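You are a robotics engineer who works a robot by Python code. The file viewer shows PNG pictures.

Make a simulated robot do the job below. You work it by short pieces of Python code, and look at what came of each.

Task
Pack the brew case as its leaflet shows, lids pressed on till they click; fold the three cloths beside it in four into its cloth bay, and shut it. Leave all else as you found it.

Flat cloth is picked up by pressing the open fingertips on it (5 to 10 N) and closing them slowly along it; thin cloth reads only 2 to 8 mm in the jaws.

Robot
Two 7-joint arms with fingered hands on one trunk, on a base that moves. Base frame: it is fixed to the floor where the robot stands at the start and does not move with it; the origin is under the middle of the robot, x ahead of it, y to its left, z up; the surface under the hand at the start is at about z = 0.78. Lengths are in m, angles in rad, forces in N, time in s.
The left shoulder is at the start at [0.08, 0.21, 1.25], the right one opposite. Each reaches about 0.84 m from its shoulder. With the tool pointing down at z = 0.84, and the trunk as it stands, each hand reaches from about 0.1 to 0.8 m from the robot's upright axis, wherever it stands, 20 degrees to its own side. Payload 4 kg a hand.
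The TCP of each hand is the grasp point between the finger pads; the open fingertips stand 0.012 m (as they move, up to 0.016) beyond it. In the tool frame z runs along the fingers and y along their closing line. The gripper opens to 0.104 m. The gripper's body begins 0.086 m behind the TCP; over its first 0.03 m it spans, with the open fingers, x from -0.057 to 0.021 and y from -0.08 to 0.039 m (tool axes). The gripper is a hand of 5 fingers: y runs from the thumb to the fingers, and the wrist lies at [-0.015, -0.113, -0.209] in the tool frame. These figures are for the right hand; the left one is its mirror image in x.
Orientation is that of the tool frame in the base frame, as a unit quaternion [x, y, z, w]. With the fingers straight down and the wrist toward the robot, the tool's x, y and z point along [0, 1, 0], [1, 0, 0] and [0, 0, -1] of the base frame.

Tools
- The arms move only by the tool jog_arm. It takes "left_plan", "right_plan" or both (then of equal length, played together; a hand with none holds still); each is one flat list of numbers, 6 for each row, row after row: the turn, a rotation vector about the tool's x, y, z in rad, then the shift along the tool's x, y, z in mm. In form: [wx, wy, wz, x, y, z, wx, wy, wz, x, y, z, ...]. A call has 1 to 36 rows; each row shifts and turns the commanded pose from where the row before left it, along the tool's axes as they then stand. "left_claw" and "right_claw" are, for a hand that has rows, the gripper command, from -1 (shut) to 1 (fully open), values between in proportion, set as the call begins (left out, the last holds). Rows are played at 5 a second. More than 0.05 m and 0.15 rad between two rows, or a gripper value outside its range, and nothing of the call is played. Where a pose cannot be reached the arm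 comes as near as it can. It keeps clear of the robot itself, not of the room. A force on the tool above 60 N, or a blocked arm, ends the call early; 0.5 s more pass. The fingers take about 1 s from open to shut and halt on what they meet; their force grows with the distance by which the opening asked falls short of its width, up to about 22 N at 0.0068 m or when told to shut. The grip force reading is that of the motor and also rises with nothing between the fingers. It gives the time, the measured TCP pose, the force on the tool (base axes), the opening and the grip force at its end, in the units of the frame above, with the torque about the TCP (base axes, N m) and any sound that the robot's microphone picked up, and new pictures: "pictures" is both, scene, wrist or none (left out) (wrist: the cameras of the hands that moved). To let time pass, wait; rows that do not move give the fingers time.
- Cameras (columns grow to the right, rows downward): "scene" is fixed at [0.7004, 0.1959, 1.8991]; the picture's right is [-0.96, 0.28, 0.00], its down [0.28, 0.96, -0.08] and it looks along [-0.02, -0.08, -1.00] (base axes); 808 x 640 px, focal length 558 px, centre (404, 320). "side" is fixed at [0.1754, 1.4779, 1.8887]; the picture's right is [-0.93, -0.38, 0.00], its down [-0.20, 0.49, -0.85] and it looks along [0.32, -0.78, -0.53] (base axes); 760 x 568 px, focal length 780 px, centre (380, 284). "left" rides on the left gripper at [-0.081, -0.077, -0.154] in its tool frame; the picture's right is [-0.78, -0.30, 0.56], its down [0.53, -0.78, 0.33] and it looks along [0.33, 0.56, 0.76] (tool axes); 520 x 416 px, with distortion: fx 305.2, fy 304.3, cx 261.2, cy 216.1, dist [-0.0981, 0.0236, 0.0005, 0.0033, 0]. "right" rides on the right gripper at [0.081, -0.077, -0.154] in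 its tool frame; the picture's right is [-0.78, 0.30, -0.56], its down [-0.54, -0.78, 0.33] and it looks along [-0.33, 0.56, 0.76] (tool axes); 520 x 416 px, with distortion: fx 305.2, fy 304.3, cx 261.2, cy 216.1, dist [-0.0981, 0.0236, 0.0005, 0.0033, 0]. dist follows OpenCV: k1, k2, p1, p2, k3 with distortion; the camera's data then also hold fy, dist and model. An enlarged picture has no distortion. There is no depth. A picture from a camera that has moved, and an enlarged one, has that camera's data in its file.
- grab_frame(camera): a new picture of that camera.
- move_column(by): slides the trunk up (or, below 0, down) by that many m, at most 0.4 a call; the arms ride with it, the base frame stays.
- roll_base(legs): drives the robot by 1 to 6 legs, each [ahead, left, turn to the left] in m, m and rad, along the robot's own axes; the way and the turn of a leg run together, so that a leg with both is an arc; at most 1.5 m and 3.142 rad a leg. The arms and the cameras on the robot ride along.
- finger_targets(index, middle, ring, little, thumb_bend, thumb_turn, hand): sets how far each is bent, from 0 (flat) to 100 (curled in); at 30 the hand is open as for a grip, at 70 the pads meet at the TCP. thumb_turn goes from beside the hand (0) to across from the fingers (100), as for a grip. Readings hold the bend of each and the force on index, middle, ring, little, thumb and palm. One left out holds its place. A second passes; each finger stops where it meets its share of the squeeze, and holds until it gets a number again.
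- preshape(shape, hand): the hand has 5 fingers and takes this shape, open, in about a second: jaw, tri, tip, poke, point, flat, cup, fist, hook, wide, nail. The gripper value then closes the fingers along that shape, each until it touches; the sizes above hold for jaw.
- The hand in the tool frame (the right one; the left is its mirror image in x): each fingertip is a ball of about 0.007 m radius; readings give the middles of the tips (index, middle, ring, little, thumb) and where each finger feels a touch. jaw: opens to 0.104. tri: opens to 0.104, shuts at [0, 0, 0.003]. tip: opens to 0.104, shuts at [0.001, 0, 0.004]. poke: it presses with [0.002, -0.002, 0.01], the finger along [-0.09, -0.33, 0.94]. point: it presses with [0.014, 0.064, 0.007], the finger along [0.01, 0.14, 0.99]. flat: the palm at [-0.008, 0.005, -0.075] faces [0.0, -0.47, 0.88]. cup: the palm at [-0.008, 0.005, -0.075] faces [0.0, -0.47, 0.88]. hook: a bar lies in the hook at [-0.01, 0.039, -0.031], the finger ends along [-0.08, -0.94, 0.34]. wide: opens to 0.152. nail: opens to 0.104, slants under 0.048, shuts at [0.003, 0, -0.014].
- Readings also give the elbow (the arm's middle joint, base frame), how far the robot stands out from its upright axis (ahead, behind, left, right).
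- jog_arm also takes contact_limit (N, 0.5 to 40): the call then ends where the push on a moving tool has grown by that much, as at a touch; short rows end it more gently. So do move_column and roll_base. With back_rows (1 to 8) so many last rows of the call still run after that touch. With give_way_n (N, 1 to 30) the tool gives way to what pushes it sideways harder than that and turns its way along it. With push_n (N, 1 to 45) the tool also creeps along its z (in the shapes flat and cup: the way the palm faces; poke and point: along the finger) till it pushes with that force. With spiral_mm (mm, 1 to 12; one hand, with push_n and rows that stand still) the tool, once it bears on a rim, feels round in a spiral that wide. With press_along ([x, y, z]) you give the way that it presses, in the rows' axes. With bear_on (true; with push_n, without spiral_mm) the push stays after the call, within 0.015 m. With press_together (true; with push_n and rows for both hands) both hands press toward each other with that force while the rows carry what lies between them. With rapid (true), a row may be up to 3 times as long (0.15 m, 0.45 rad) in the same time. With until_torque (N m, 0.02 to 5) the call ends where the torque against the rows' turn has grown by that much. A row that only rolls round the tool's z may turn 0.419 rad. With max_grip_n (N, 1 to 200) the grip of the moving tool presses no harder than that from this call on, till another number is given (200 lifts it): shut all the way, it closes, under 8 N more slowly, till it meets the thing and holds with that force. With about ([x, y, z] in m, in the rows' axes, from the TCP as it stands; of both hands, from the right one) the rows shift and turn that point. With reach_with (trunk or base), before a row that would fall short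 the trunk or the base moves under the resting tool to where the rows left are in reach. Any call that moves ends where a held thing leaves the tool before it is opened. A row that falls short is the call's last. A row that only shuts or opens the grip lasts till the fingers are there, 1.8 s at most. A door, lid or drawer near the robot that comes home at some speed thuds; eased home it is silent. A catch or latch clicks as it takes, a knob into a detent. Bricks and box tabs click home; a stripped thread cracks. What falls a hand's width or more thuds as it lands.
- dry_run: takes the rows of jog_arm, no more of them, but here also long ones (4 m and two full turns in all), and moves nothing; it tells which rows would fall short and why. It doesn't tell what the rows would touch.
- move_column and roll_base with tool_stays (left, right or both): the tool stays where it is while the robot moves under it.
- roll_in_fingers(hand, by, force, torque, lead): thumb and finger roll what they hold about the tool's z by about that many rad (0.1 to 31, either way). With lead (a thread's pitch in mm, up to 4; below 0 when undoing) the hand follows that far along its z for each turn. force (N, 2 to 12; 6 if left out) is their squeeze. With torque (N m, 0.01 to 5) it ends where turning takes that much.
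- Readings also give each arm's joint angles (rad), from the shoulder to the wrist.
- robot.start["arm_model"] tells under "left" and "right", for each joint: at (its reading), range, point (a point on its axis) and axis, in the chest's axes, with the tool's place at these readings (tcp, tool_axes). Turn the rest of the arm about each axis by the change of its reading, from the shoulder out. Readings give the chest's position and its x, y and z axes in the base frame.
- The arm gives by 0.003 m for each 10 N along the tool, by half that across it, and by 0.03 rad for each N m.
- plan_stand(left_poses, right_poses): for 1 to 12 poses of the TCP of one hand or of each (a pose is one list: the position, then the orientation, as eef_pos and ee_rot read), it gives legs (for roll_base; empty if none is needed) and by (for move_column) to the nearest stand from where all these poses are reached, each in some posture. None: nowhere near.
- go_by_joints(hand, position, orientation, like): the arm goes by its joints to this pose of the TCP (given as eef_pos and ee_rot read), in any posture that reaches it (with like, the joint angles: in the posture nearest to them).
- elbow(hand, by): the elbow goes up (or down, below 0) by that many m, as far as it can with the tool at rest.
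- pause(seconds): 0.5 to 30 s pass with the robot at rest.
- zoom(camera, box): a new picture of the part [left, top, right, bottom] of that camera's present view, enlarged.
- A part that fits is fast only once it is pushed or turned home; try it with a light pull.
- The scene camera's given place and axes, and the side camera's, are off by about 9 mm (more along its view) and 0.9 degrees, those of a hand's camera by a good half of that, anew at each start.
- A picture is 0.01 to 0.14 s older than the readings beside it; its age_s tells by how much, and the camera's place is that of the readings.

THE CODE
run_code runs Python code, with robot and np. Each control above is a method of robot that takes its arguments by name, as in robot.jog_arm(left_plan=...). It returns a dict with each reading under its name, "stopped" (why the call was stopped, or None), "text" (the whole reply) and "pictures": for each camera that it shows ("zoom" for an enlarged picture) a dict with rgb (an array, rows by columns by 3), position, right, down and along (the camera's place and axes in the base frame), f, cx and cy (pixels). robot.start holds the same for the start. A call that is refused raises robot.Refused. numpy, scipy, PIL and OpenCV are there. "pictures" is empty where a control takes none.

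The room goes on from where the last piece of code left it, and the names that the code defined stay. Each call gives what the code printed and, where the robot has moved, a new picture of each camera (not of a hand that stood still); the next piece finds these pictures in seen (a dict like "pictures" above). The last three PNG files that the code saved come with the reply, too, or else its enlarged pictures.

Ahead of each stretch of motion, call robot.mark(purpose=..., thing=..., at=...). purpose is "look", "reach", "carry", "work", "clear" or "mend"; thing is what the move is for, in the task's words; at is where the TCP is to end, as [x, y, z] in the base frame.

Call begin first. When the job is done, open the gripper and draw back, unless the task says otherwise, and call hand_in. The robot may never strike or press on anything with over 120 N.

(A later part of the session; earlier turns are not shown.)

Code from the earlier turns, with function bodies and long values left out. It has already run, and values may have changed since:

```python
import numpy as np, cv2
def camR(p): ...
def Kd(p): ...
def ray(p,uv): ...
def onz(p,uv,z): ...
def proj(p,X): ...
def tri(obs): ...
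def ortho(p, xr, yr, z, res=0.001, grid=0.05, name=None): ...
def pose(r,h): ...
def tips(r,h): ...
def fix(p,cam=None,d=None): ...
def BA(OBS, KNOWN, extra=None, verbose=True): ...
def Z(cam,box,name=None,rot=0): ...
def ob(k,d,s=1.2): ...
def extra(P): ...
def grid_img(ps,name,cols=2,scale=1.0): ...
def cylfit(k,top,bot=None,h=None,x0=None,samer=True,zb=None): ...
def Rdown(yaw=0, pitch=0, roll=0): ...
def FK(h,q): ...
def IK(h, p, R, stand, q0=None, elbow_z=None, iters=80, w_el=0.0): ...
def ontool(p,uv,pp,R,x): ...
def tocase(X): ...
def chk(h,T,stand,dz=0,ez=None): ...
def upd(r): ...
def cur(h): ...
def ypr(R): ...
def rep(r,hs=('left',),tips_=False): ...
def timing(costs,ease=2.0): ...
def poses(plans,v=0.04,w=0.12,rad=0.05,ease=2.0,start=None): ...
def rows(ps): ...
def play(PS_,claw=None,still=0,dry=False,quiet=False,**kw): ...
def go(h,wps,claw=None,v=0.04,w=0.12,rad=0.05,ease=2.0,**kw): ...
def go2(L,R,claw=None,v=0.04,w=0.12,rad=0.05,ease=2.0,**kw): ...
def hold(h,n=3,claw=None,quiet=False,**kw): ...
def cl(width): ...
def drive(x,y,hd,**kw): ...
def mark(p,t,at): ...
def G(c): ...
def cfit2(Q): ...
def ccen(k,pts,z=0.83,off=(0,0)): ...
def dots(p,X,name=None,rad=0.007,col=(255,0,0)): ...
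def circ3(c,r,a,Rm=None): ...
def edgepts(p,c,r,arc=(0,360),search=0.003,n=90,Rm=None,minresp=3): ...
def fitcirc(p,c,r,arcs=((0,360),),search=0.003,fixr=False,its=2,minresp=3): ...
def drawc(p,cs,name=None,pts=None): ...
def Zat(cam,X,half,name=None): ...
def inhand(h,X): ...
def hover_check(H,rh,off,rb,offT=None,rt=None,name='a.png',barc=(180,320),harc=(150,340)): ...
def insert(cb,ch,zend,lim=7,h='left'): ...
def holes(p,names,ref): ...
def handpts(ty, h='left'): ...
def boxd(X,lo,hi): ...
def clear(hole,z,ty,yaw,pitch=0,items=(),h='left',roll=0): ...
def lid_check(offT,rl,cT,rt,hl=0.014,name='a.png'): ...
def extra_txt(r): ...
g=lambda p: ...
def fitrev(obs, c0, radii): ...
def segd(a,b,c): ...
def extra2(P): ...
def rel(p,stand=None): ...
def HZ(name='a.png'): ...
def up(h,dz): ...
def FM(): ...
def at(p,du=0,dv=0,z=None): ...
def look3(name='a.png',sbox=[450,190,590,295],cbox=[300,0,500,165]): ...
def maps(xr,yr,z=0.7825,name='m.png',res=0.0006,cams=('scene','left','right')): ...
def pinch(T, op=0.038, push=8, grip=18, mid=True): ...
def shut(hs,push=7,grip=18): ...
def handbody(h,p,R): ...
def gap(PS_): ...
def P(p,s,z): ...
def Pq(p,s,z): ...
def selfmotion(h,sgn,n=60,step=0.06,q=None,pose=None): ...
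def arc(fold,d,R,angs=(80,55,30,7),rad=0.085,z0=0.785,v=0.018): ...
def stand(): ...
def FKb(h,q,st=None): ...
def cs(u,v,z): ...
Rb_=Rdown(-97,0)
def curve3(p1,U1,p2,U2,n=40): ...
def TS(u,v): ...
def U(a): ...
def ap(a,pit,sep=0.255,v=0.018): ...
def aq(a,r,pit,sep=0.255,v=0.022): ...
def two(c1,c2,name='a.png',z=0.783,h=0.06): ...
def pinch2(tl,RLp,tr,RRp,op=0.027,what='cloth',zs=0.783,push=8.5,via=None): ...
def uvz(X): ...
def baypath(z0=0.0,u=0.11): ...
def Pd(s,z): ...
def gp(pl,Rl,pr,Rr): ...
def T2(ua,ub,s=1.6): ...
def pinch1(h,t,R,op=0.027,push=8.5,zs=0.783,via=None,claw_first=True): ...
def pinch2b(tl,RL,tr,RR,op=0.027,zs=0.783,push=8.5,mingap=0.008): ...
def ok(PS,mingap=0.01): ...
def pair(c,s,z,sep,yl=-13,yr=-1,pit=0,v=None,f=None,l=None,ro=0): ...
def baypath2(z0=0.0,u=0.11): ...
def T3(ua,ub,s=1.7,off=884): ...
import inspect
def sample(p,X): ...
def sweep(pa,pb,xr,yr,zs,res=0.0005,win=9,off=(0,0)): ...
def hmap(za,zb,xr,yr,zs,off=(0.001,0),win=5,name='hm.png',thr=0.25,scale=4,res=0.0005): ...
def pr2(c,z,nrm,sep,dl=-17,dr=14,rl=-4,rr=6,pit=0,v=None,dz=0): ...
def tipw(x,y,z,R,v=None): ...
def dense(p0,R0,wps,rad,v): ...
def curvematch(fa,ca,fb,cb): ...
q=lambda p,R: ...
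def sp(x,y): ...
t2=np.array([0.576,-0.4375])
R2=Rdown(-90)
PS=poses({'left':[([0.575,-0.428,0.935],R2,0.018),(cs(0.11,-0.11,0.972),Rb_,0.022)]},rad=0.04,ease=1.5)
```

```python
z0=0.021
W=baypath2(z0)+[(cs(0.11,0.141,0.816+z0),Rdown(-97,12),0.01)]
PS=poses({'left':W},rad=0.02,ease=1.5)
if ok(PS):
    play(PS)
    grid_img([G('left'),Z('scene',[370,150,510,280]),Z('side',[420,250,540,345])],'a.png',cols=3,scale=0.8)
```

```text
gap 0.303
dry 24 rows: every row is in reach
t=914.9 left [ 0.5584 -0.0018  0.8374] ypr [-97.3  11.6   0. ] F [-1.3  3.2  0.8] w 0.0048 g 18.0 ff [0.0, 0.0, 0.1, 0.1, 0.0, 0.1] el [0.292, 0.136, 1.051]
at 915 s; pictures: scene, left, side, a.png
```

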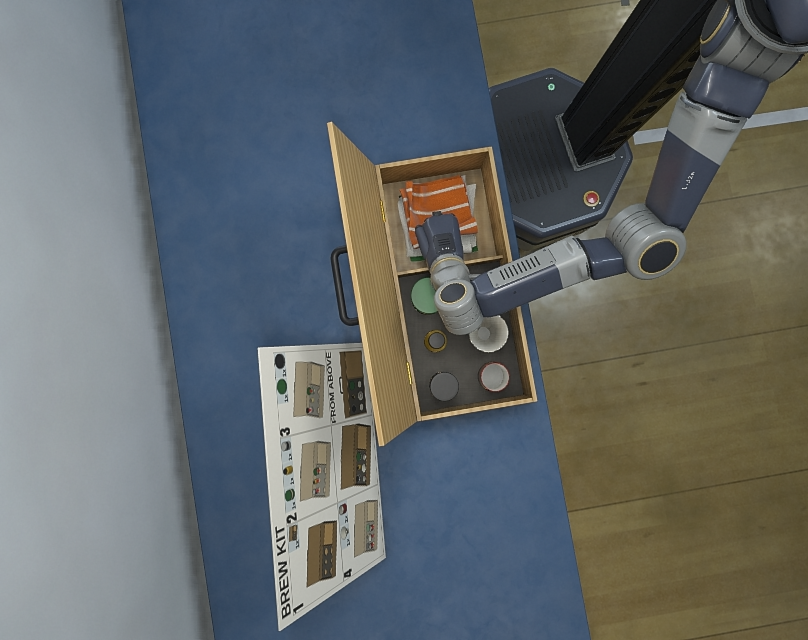

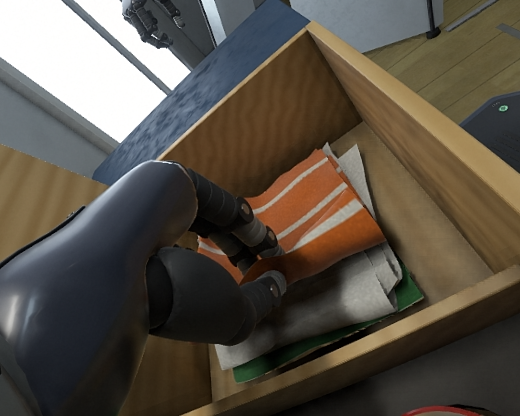

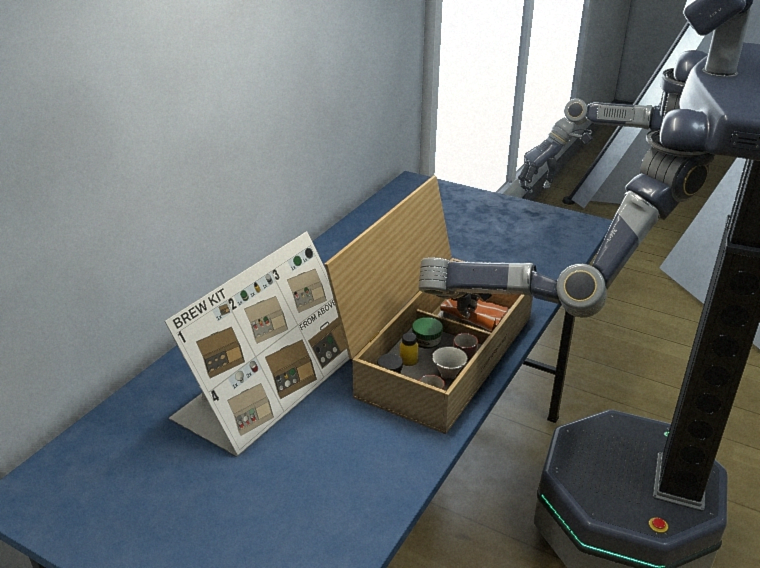

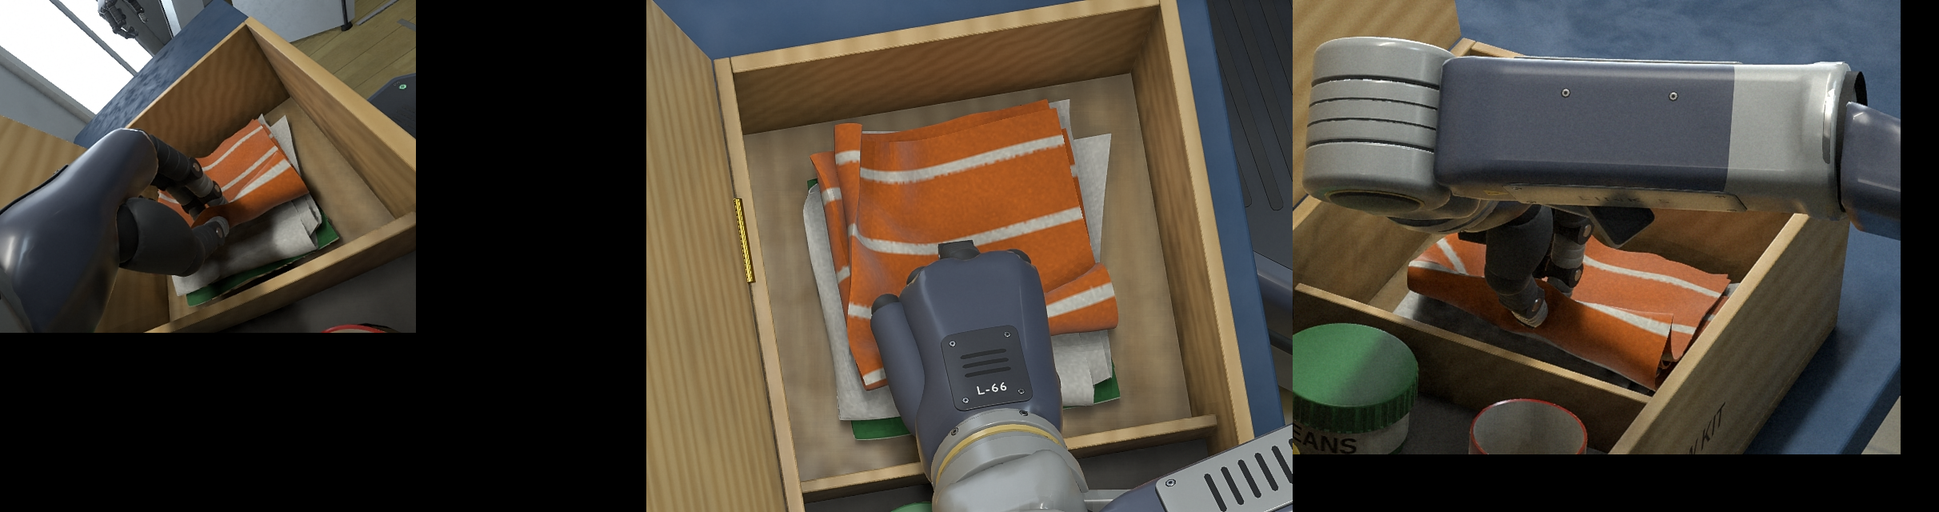

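```python
a=Z('left',[230,130,430,330]); b=Z('side',[470,295,520,335]); c=Z('scene',[440,195,495,260])
grid_img([a,b],'a.png',scale=1.25); grid_img([c],'b.png')
```

```text
at 915 s; pictures: a.png, b.png
```

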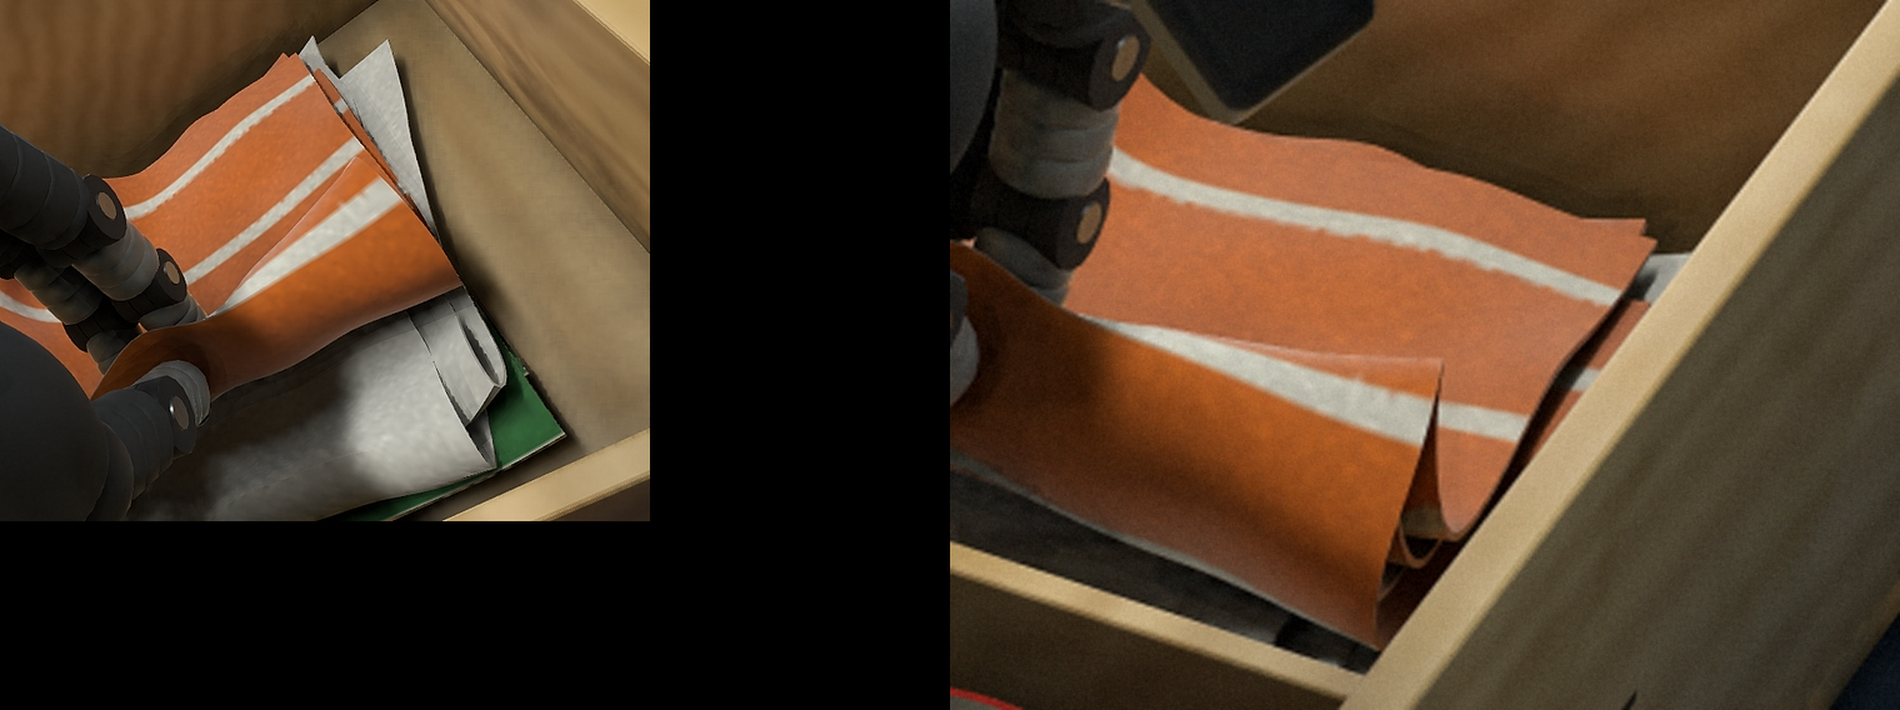

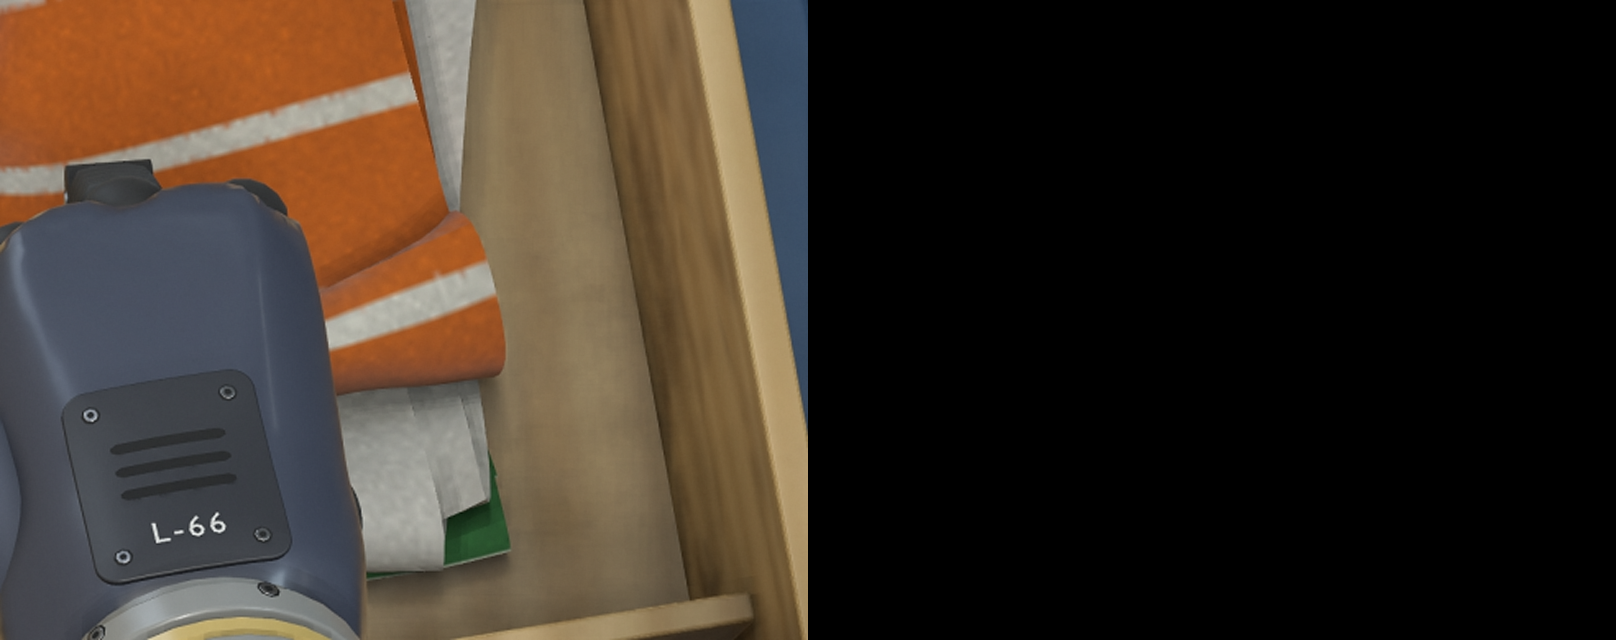

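```python
mark('clear','orange cloth',list(cs(0.11,0.147,0.868)))
go('left',[(cs(0.11,0.147,0.838),Rdown(-97,12),0.003),(cs(0.11,0.148,0.868),Rdown(-97,12),0.008)],claw=cl(0.04),max_grip_n=200,ease=1.1,rad=0.003)
a=Z('left',[200,130,430,360]); b=Z('side',[430,280,525,345]); grid_img([a,b],'a.png',scale=1.25)
```

```text
t=916.8 left [0.5582 0.0041 0.8682] ypr [-97.3  12.1  -0.2] F [-1.2  2.5 -3.4] w 0.0418 g 0.1 ff [0.0, 0.1, 0.1, 0.0, 0.0, 0.0] el [0.29, 0.146, 1.06]
at 917 s; pictures: scene, left, side, a.png
```

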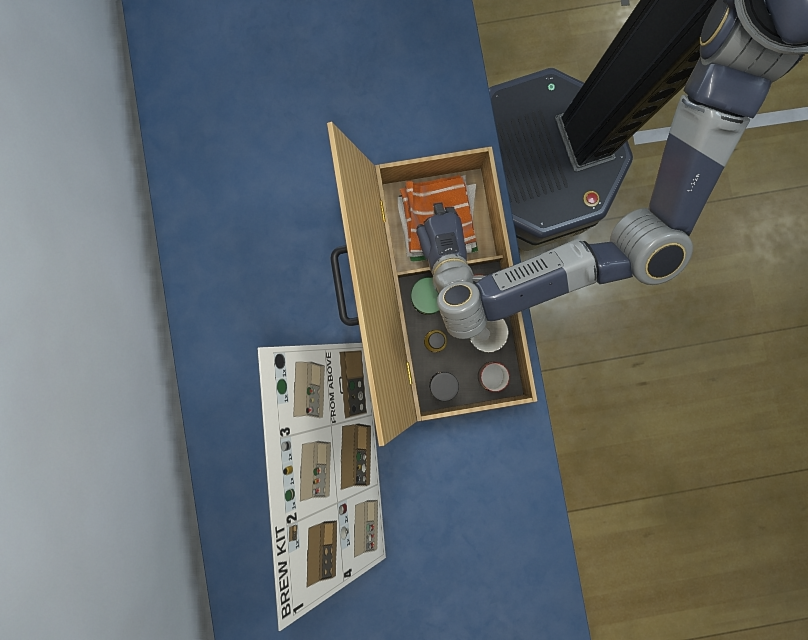

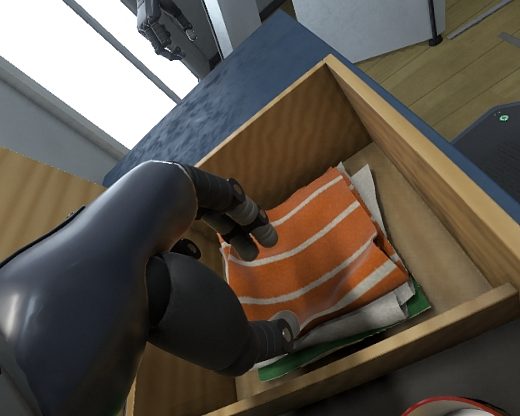

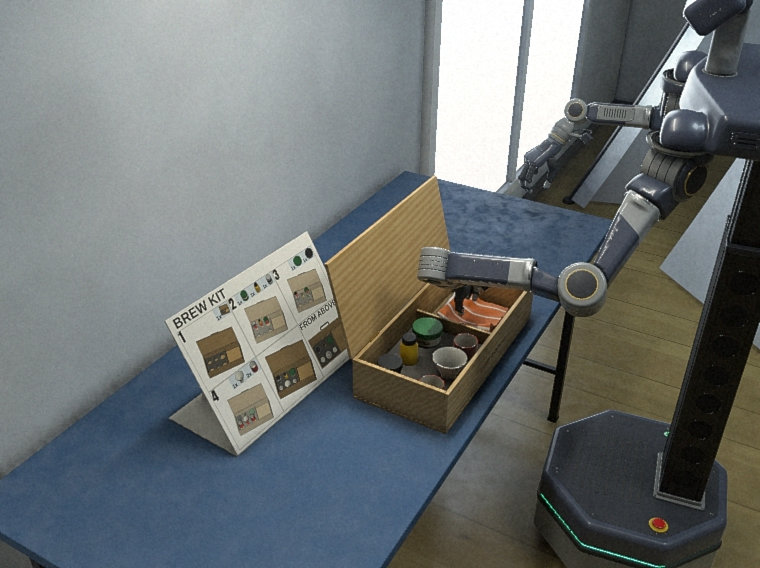

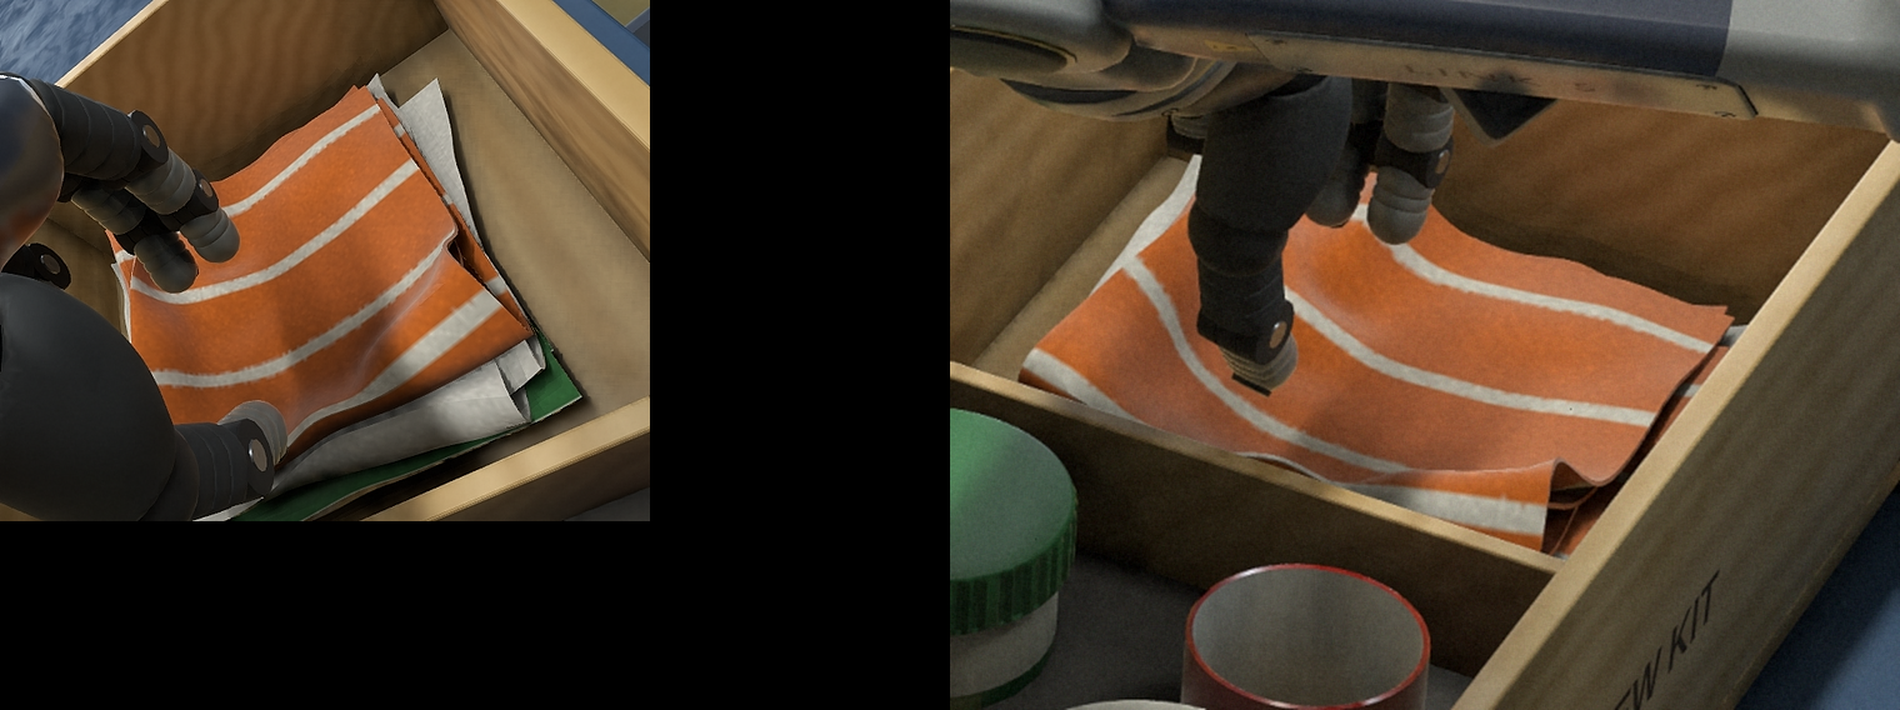

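```python
a=Z('scene',[305,230,385,340]); b=Z('scene',[300,110,420,460]); c=Z('side',[300,160,470,380])
grid_img([a,c],'a.png',scale=1.2)
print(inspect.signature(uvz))
fa=fix(a)
for z in (1.02,1.04,1.06):
    ortho(fa,(0.69,0.80),(-0.04,0.16),z,0.0003,0.01,'b.png') if z==1.04 else None
print(cs(0.22,0.2385,0.885),cs(0,0.2385,0.885))
```

```text
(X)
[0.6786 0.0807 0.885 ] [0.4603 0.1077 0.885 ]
at 917 s; pictures: a.png, b.png
```

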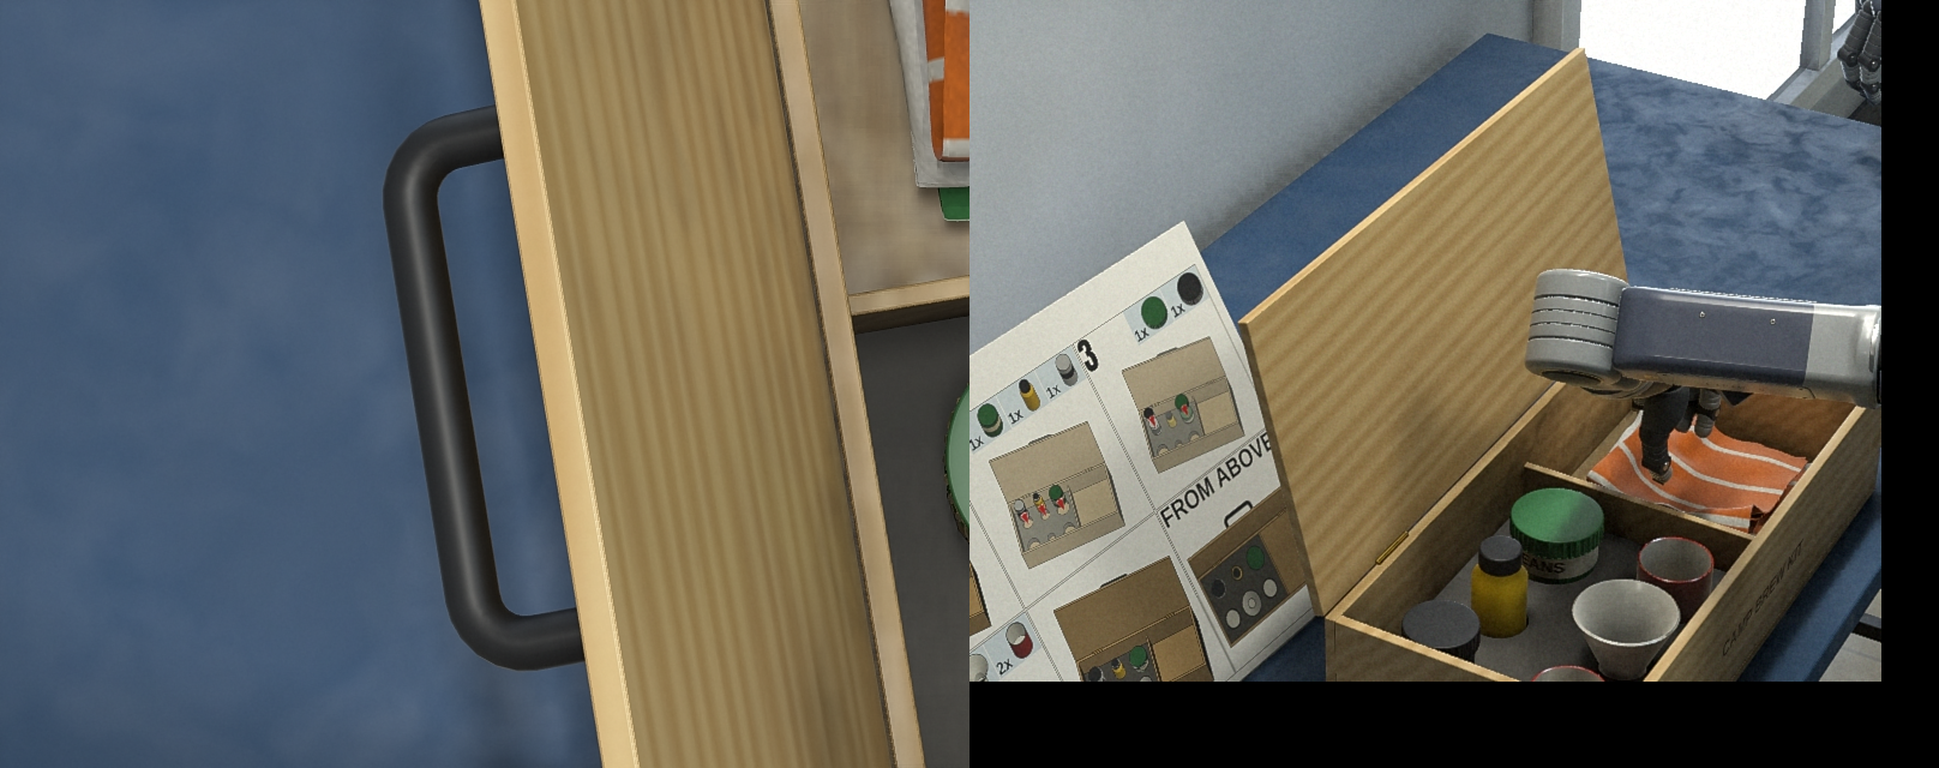

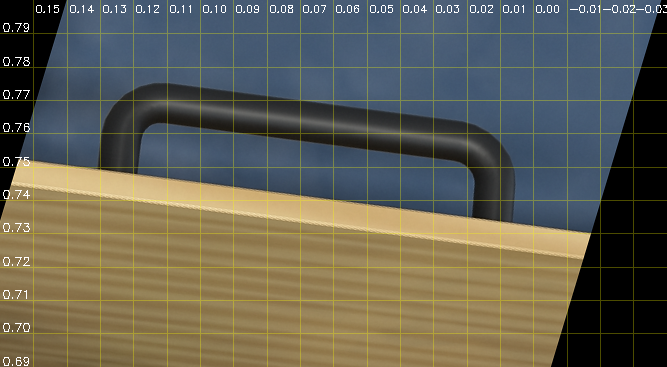

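```python
import time
HU,HZ_=0.22,0.885
def barpos(th,r=0.18,n=0.04,v=0.2385):
    t=np.radians(th); return cs(HU-r*np.cos(t)+n*np.sin(t),v,HZ_+r*np.sin(t)+n*np.cos(t))
lim={h:np.array(robot.start['arm_model'][h]['range']) for h in ('left','right')}
def evalst(h,st,p0,k,roll=0):
    q0=None; m=9; els=[]
    for th in (105,80,55,30,0):
        o=IK(h,barpos(th),Rdown(-7,p0+k*(105-th),roll),st,q0=q0,iters=40); q0=o['q']
        if o['err']>0.002 or o['rerr']>0.02: return -1,None
        m=min(m,np.min(np.minimum(o['q']-lim[h][:,0],lim[h][:,1]-o['q']))); els.append(np.round(o['el'],2))
    return m,els
t0=time.time(); res=[]
for tz in (1.35,1.45):
  for x in (0.15,0.22,0.29):
    for y in (-0.25,-0.12,0.02):
      for k in (1.0,0.6):
        m,els=evalst('left',(x,y,0.0,tz),-48,k)
        if m>0: res.append((round(float(m),2),tz,x,y,k,els))
print(time.time()-t0)
for r_ in sorted(res,key=lambda t:-t[0])[:12]: print(r_[:5],[list(e) for e in r_[5][::2]])
print({k:v for k,v in robot.start.items() if 'column' in k or 'trunk' in k or 'chest' in k})
```

```text
0.41657209396362305
(0.37, 1.45, 0.22, -0.12, 1.0) [[np.float64(0.55), np.float64(0.14), np.float64(1.3)], [np.float64(0.25), np.float64(-0.04), np.float64(1.18)], [np.float64(0.21), np.float64(-0.02), np.float64(1.19)]]
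(0.27, 1.45, 0.22, -0.12, 0.6) [[np.float64(0.55), np.float64(0.14), np.float64(1.3)], [np.float64(0.3), np.float64(0.15), np.float64(1.16)], [np.float64(0.18), np.float64(-0.08), np.float64(1.23)]]
(0.03, 1.35, 0.22, -0.25, 1.0) [[np.float64(0.54), np.float64(0.09), np.float64(1.25)], [np.float64(0.28), np.float64(0.04), np.float64(1.06)], [np.float64(0.32), np.float64(-0.12), np.float64(1.06)]]
(0.03, 1.35, 0.22, -0.25, 0.6) [[np.float64(0.54), np.float64(0.09), np.float64(1.25)], [np.float64(0.33), np.float64(0.13), np.float64(1.1)], [np.float64(0.32), np.float64(-0.16), np.float64(1.08)]]
(0.03, 1.45, 0.29, -0.25, 0.6) [[np.float64(0.55), np.float64(0.11), np.float64(1.27)], [np.float64(0.35), np.float64(-0.04), np.float64(1.15)], [np.float64(0.39), np.float64(-0.15), np.float64(1.17)]]
(0.02, 1.35, 0.29, -0.25, 1.0) [[np.float64(0.56), np.float64(0.14), np.float64(1.21)], [np.float64(0.35), np.float64(-0.04), np.float64(1.05)], [np.float64(0.35), np.float64(-0.12), np.float64(1.06)]]
(0.02, 1.35, 0.29, -0.25, 0.6) [[np.float64(0.56), np.float64(0.14), np.float64(1.21)], [np.float64(0.33), np.float64(0.12), np.float64(1.1)], [np.float64(0.4), np.float64(-0.16), np.float64(1.07)]]
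(0.02, 1.45, 0.22, -0.25, 1.0) [[np.float64(0.55), np.float64(0.06), np.float64(1.32)], [np.float64(0.28), np.float64(-0.07), np.float64(1.15)], [np.float64(0.3), np.float64(-0.07), np.float64(1.15)]]
(0.02, 1.45, 0.22, -0.25, 0.6) [[np.float64(0.55), np.float64(0.06), np.float64(1.32)], [np.float64(0.3), np.float64(0.06), np.float64(1.17)], [np.float64(0.32), np.float64(-0.15), np.float64(1.17)]]
{'trunk travel left (down, up)': [-0.625, 0.215], 'chest position': [0.0039, 0.0011, 1.2499], 'chest axes': [[1.0, 0.0, -0.0031], [0.0, 1.0, -0.0009], [0.0031, 0.0009, 1.0]]}
at 917 s; pictures: none, as the robot has not moved
```

```python
rng=np.random.default_rng(0)
def bestq(h,p,R,st,seeds):
    best=(-1,None)
    for q0 in seeds:
        o=IK(h,p,R,st,q0=q0,iters=30)
        if o['err']>0.001 or o['rerr']>0.01: continue
        m=float(np.min(np.minimum(o['q']-lim[h][:,0],lim[h][:,1]-o['q'])))
        side=(o['el'][1]-o['sh'][1])*(1 if h=='left' else -1)
        if side<-0.12: continue
        if m>best[0]: best=(m,o)
    return best
qa=np.array(robot.start['arm_model']['left']['at']); seeds=[qa]+[np.clip(qa+rng.normal(0,0.7,7),lim['left'][:,0]+0.2,lim['left'][:,1]-0.2) for _ in range(5)]
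t0=time.time(); res=[]
for tz in (1.35,1.43):
  for x in (0.16,0.22,0.28):
    for y,hd in ((-0.26,0),(-0.14,0),(-0.02,0),(-0.14,-0.4),(0.05,-0.4)):
      for k in (1.0,0.7):
        ms=[bestq('left',barpos(th),Rdown(-7,-46+k*(105-th)),(x,y,hd,tz),seeds)[0] for th in (105,55,0)]
        res.append((round(min(ms),2),tz,x,y,hd,k,np.round(ms,2).tolist()))
print(time.time()-t0)
for r_ in sorted(res,key=lambda t:-t[0])[:14]: print(r_)
s1=fix(Z('scene',[395,345,425,400])); s2=fix(Z('side',[345,320,395,372])); grid_img([s1,s2],'a.png',scale=1.2)
```

```text
4.105051755905151
(0.45, 1.43, 0.22, -0.02, 0, 1.0, [0.45, 0.47, 0.64])
(0.42, 1.43, 0.22, -0.14, 0, 1.0, [0.42, 0.46, 0.47])
(0.41, 1.43, 0.16, 0.05, -0.4, 1.0, [0.41, 0.46, 0.6])
(0.4, 1.43, 0.22, -0.26, 0, 0.7, [0.41, 0.4, 0.78])
(0.4, 1.43, 0.22, -0.14, 0, 0.7, [0.42, 0.42, 0.4])
(0.39, 1.43, 0.22, -0.02, 0, 0.7, [0.45, 0.53, 0.39])
(0.38, 1.43, 0.16, -0.14, -0.4, 1.0, [0.38, 0.46, 0.42])
(0.37, 1.43, 0.22, -0.26, 0, 1.0, [0.41, 0.57, 0.37])
(0.36, 1.43, 0.28, -0.26, 0, 1.0, [0.36, 0.47, 0.38])
(0.33, 1.43, 0.28, -0.02, 0, 1.0, [0.38, 0.33, 0.51])
(0.32, 1.43, 0.16, 0.05, -0.4, 0.7, [0.41, 0.49, 0.32])
(0.31, 1.35, 0.22, -0.02, 0, 1.0, [0.32, 0.31, 0.43])
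(0.31, 1.43, 0.22, 0.05, -0.4, 1.0, [0.31, 0.33, 0.5])
(0.3, 1.43, 0.28, -0.26, 0, 0.7, [0.36, 0.3, 0.61])
at 917 s; pictures: a.png
```

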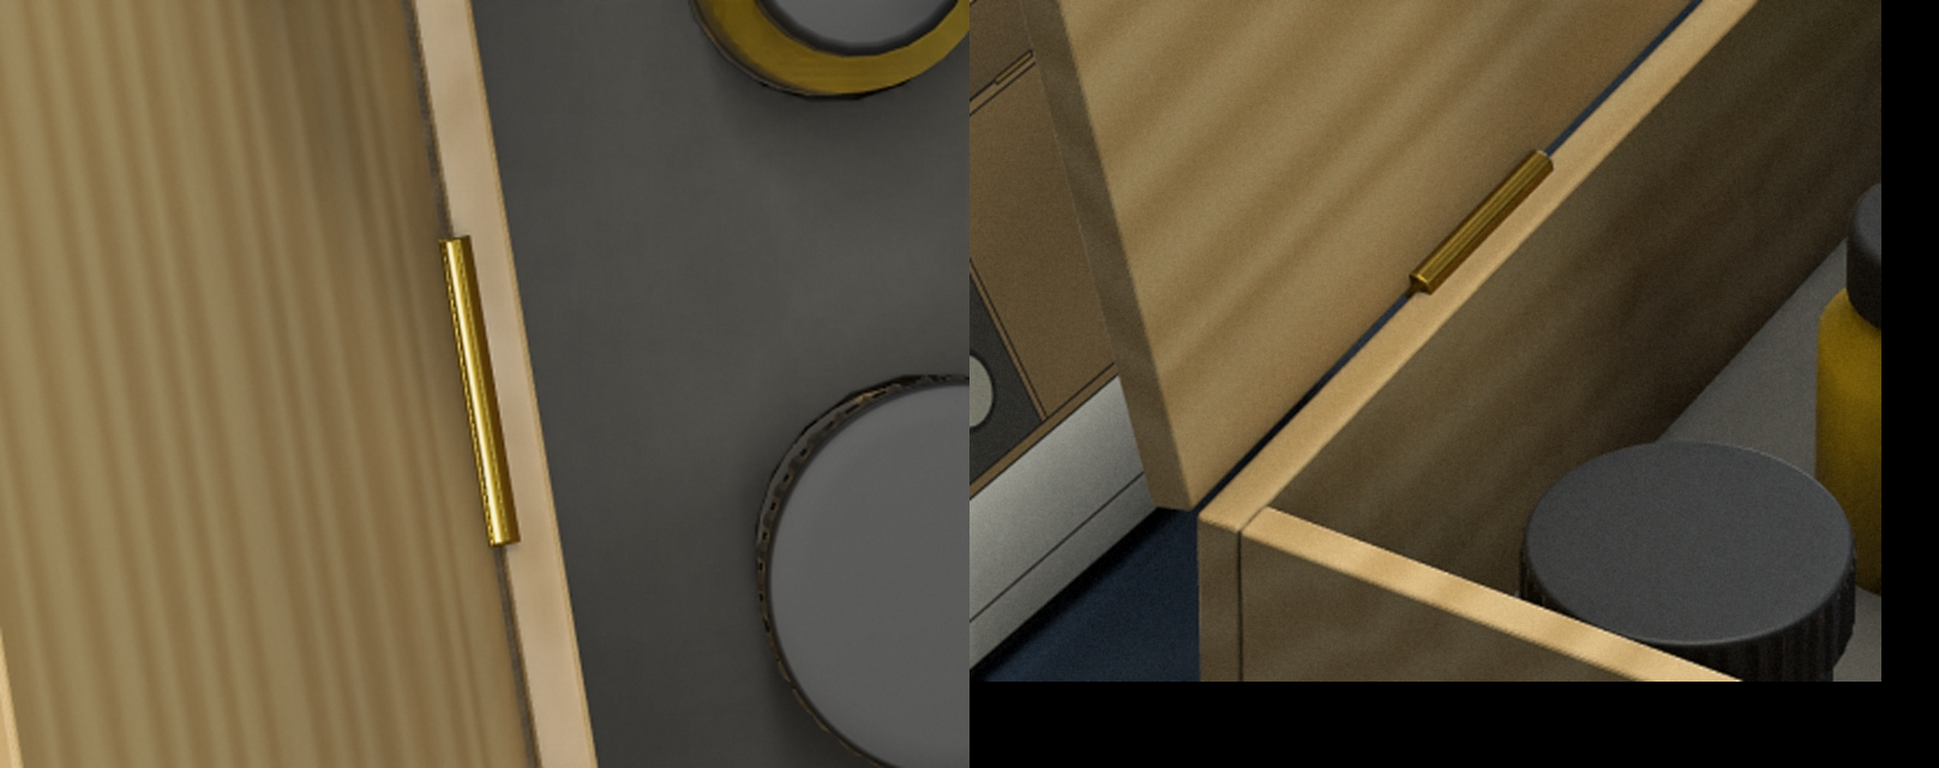

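```python
for a_,b_ in [((455,238),(1542-969,157)),((505,544),(1420-969,284))]:
    X,e=tri([(s1,np.array(a_)/1.2),(s2,np.array(b_)/1.2)]); print(np.round(uvz(X),4),np.round(e,1))
mark('clear','orange cloth',[0.558,0.004,1.05])
r=robot.move_column(by=0.18); upd(r); print(r['stopped'],stand()); rep(r,['left','right'])
st=(0.215,-0.21,0.0,1.43)
for k in (0.7,0.85,1.0):
    m,o=bestq('left',barpos(105),Rdown(-7,-46),st,seeds); q0=o['q']; out=[]
    for th in np.linspace(105,0,8):
        o=IK('left',barpos(th),Rdown(-7,-46+k*(105-th)),st,q0=q0,iters=40); q0=o['q']; out.append(round(float(np.min(np.minimum(o['q']-lim['left'][:,0],lim['left'][:,1]-o['q']))),2))
    print(k,out,np.round(o['el'],2),np.round(o['wr'],2))
```

```text
[0.2193 0.3686 0.8883] [0.7 0.6]
[0.2195 0.4084 0.8879] [0.1 0.1]
None (0.0975, -0.2657, 0.026, 1.25)
t=919.6 left [0.5589 0.0042 1.0473] ypr [-97.3  12.1  -0.2] F [-3.6  2.1 -2. ] w 0.0418 g 0.0 ff [0.1, 0.0, 0.0, 0.1, 0.0, 0.0] el [0.291, 0.145, 1.24]
t=919.6 right [ 0.54  -0.634  1.07 ] ypr [44.6 -0.3  0.2] F [ 0.1  1.3 -1. ] w 0.046 g 0.0 ff [0.1, 0.0, 0.0, 0.1, 0.0, 0.0] el [0.168, -0.741, 1.291]
0.7 [0.44, 0.43, 0.47, 0.41, 0.02, 0.02, 0.02, 0.02] [0.21 0.26 1.3 ] [0.41 0.18 1.08]
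0.85 [0.44, 0.45, 0.53, 0.25, 0.02, 0.02, 0.02, 0.02] [0.22 0.23 1.25] [0.41 0.16 1.03]
1.0 [0.44, 0.47, 0.59, 0.06, 0.02, 0.02, 0.02, 0.02] [0.25 0.11 1.16] [0.33 0.12 0.87]
at 920 s; pictures: scene, right, left, side
```

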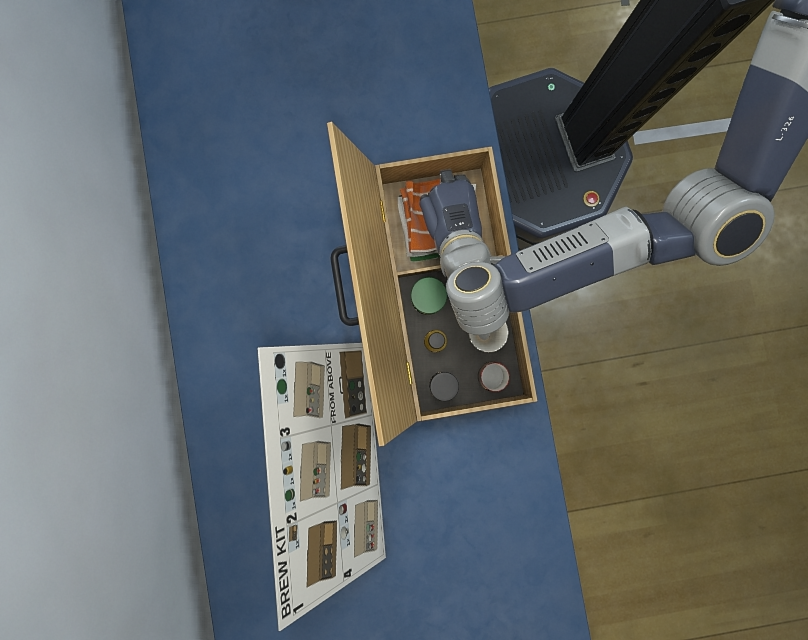

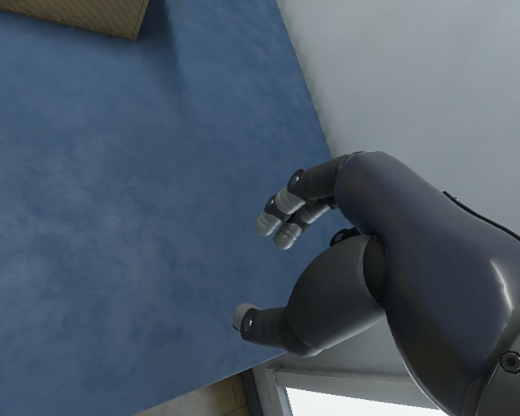

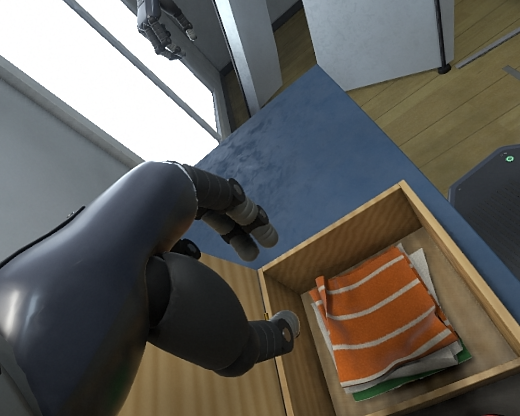

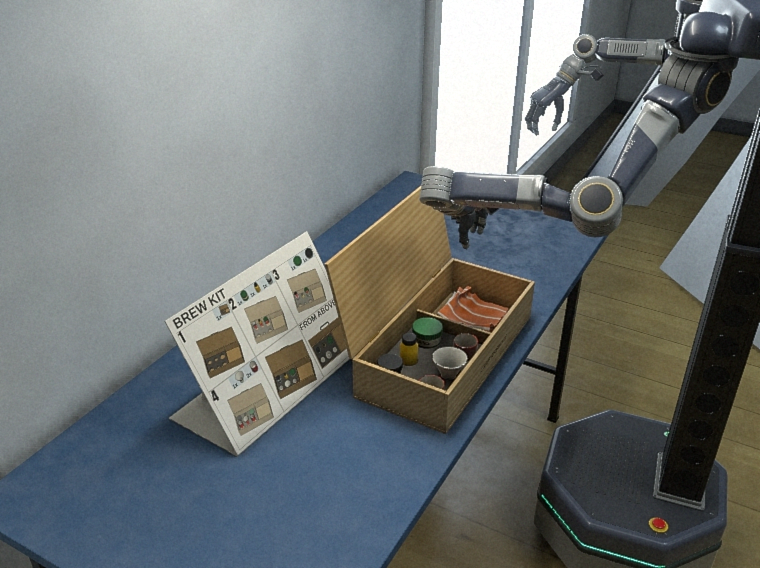

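```python
a=Z('left',[285,225,490,410]); b=Z('side',[425,265,530,345]); c=Z('side',[350,300,500,420]); d=Z('scene',[395,255,540,425])
grid_img([a,b],'a.png',scale=1.25); grid_img([c,d],'b.png',scale=1.15)
za=fix(a); zb=fix(b)
```

```text
at 920 s; pictures: a.png, b.png
```

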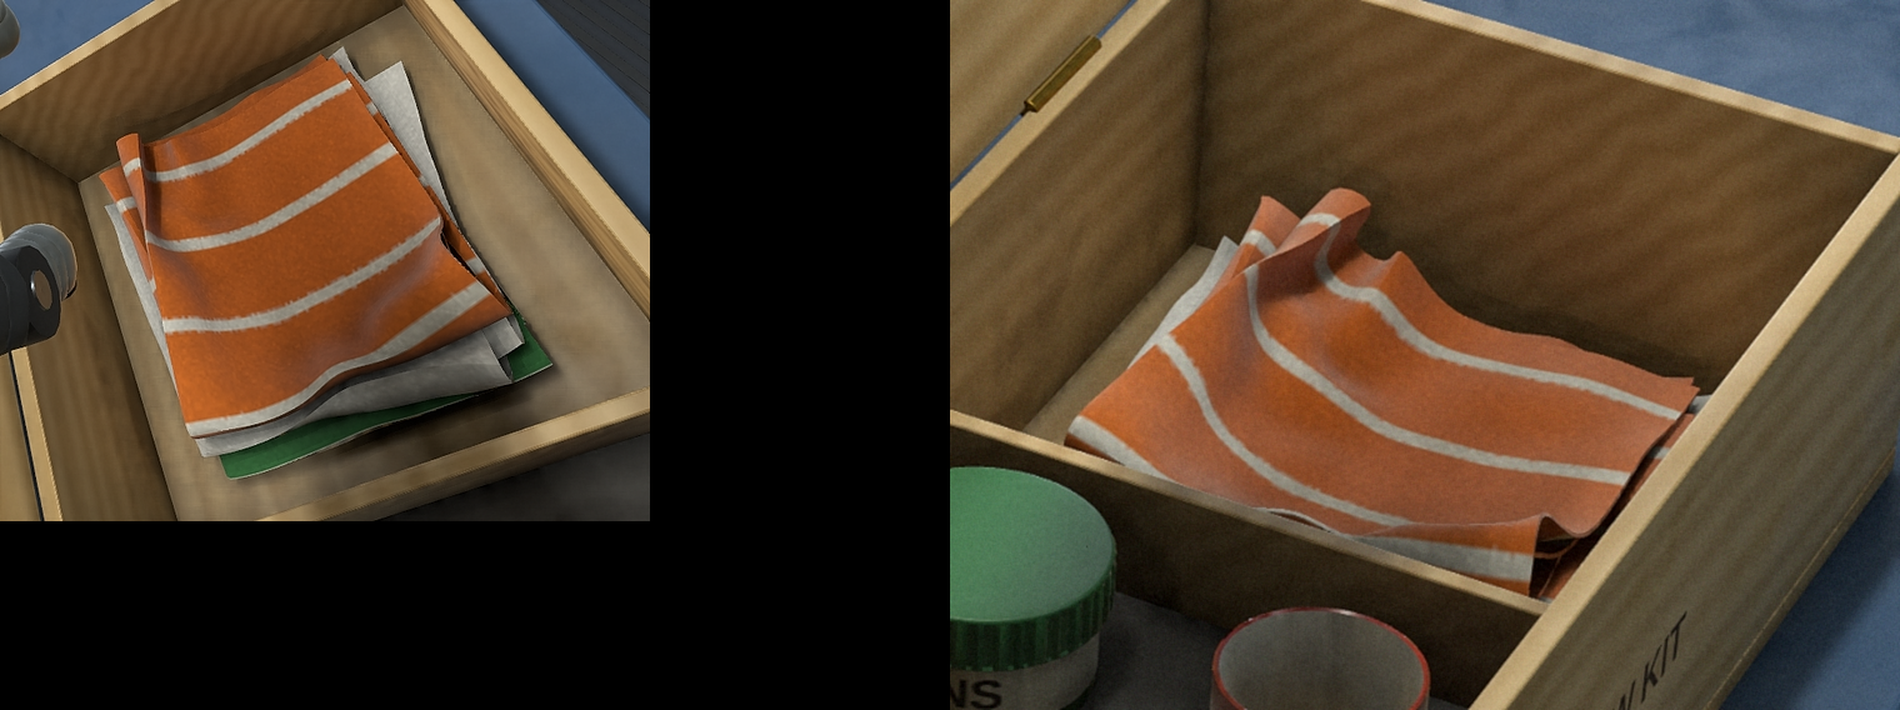

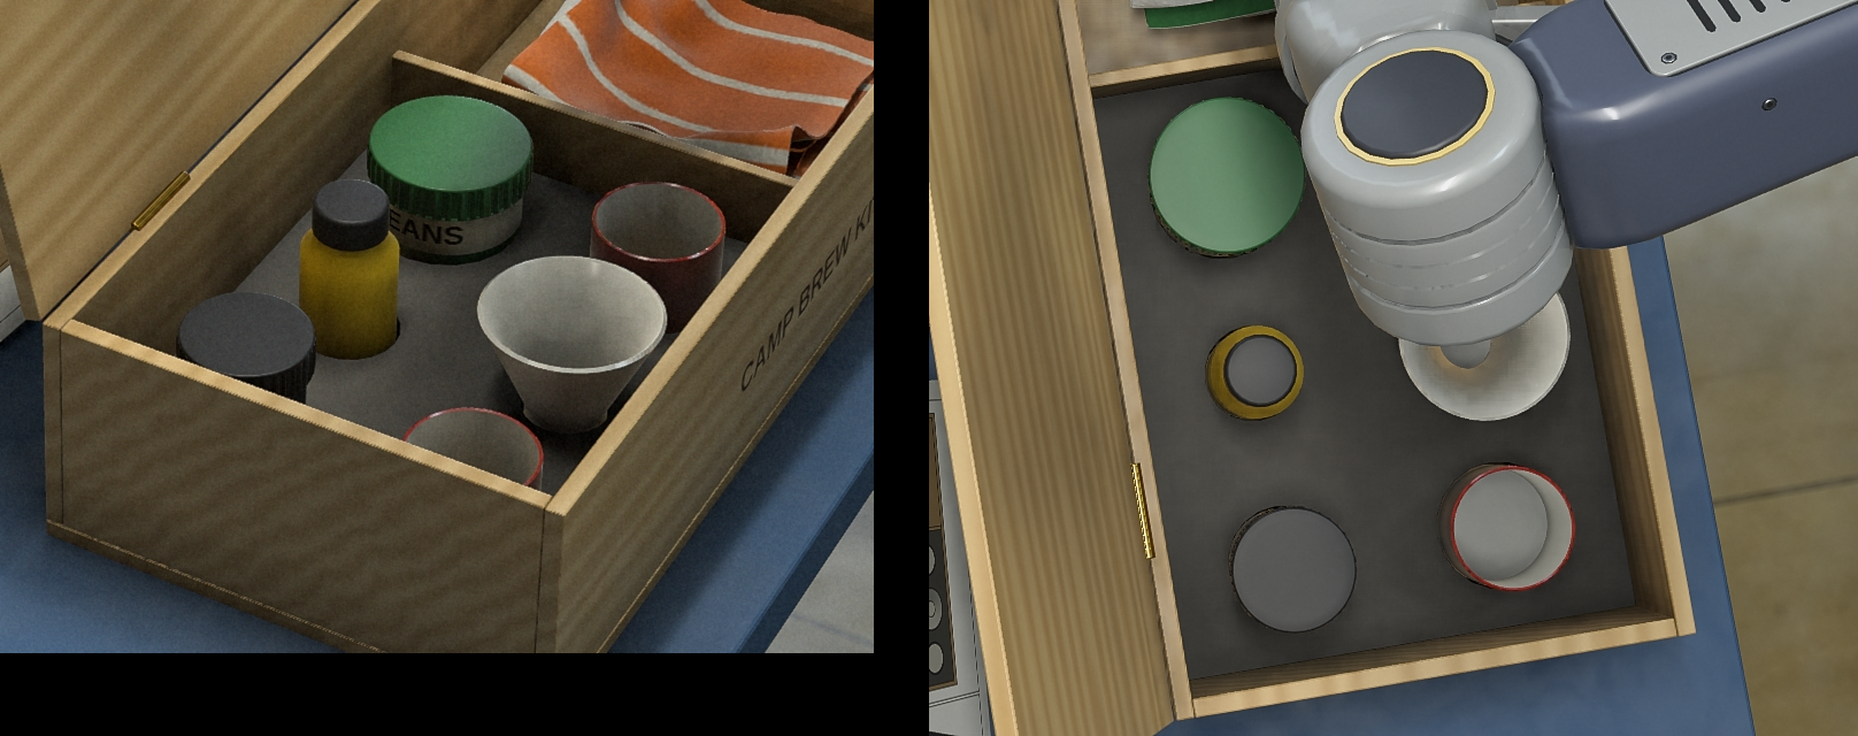

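```python
for nm,a_,b_ in [('fin',(129,134),(1345-950,190)),('low corner',(106,170),(1263-950,197)),('free corner',(321,53),(1692-950,378)),('fold far',(186,428),(1068-950,430)),('2nd peak',(172,143),(1397-950,253)),('white',(107,206),(1224-950,237))]:
    X,e=tri([(za,np.array(a_)/1.25),(zb,np.array(b_)/1.25)]); print(nm,np.round(uvz(X),4),np.round(e,1))
grid_img([Z('left',[300,262,360,330]),Z('scene',[395,172,440,225])],'a.png',scale=1.2)
```

```text
fin [0.1554 0.0251 0.834 ] [3.7 7. ]
low corner [0.1761 0.0341 0.8297] [4.  7.5]
free corner [0.0526 0.0189 0.8024] [1.  1.9]
fold far [0.1798 0.1558 0.8228] [0.3 0.4]
2nd peak [0.136  0.0369 0.8266] [0.5 0.9]
white [0.183  0.0484 0.8228] [1.3 2.4]
at 920 s; pictures: a.png
```

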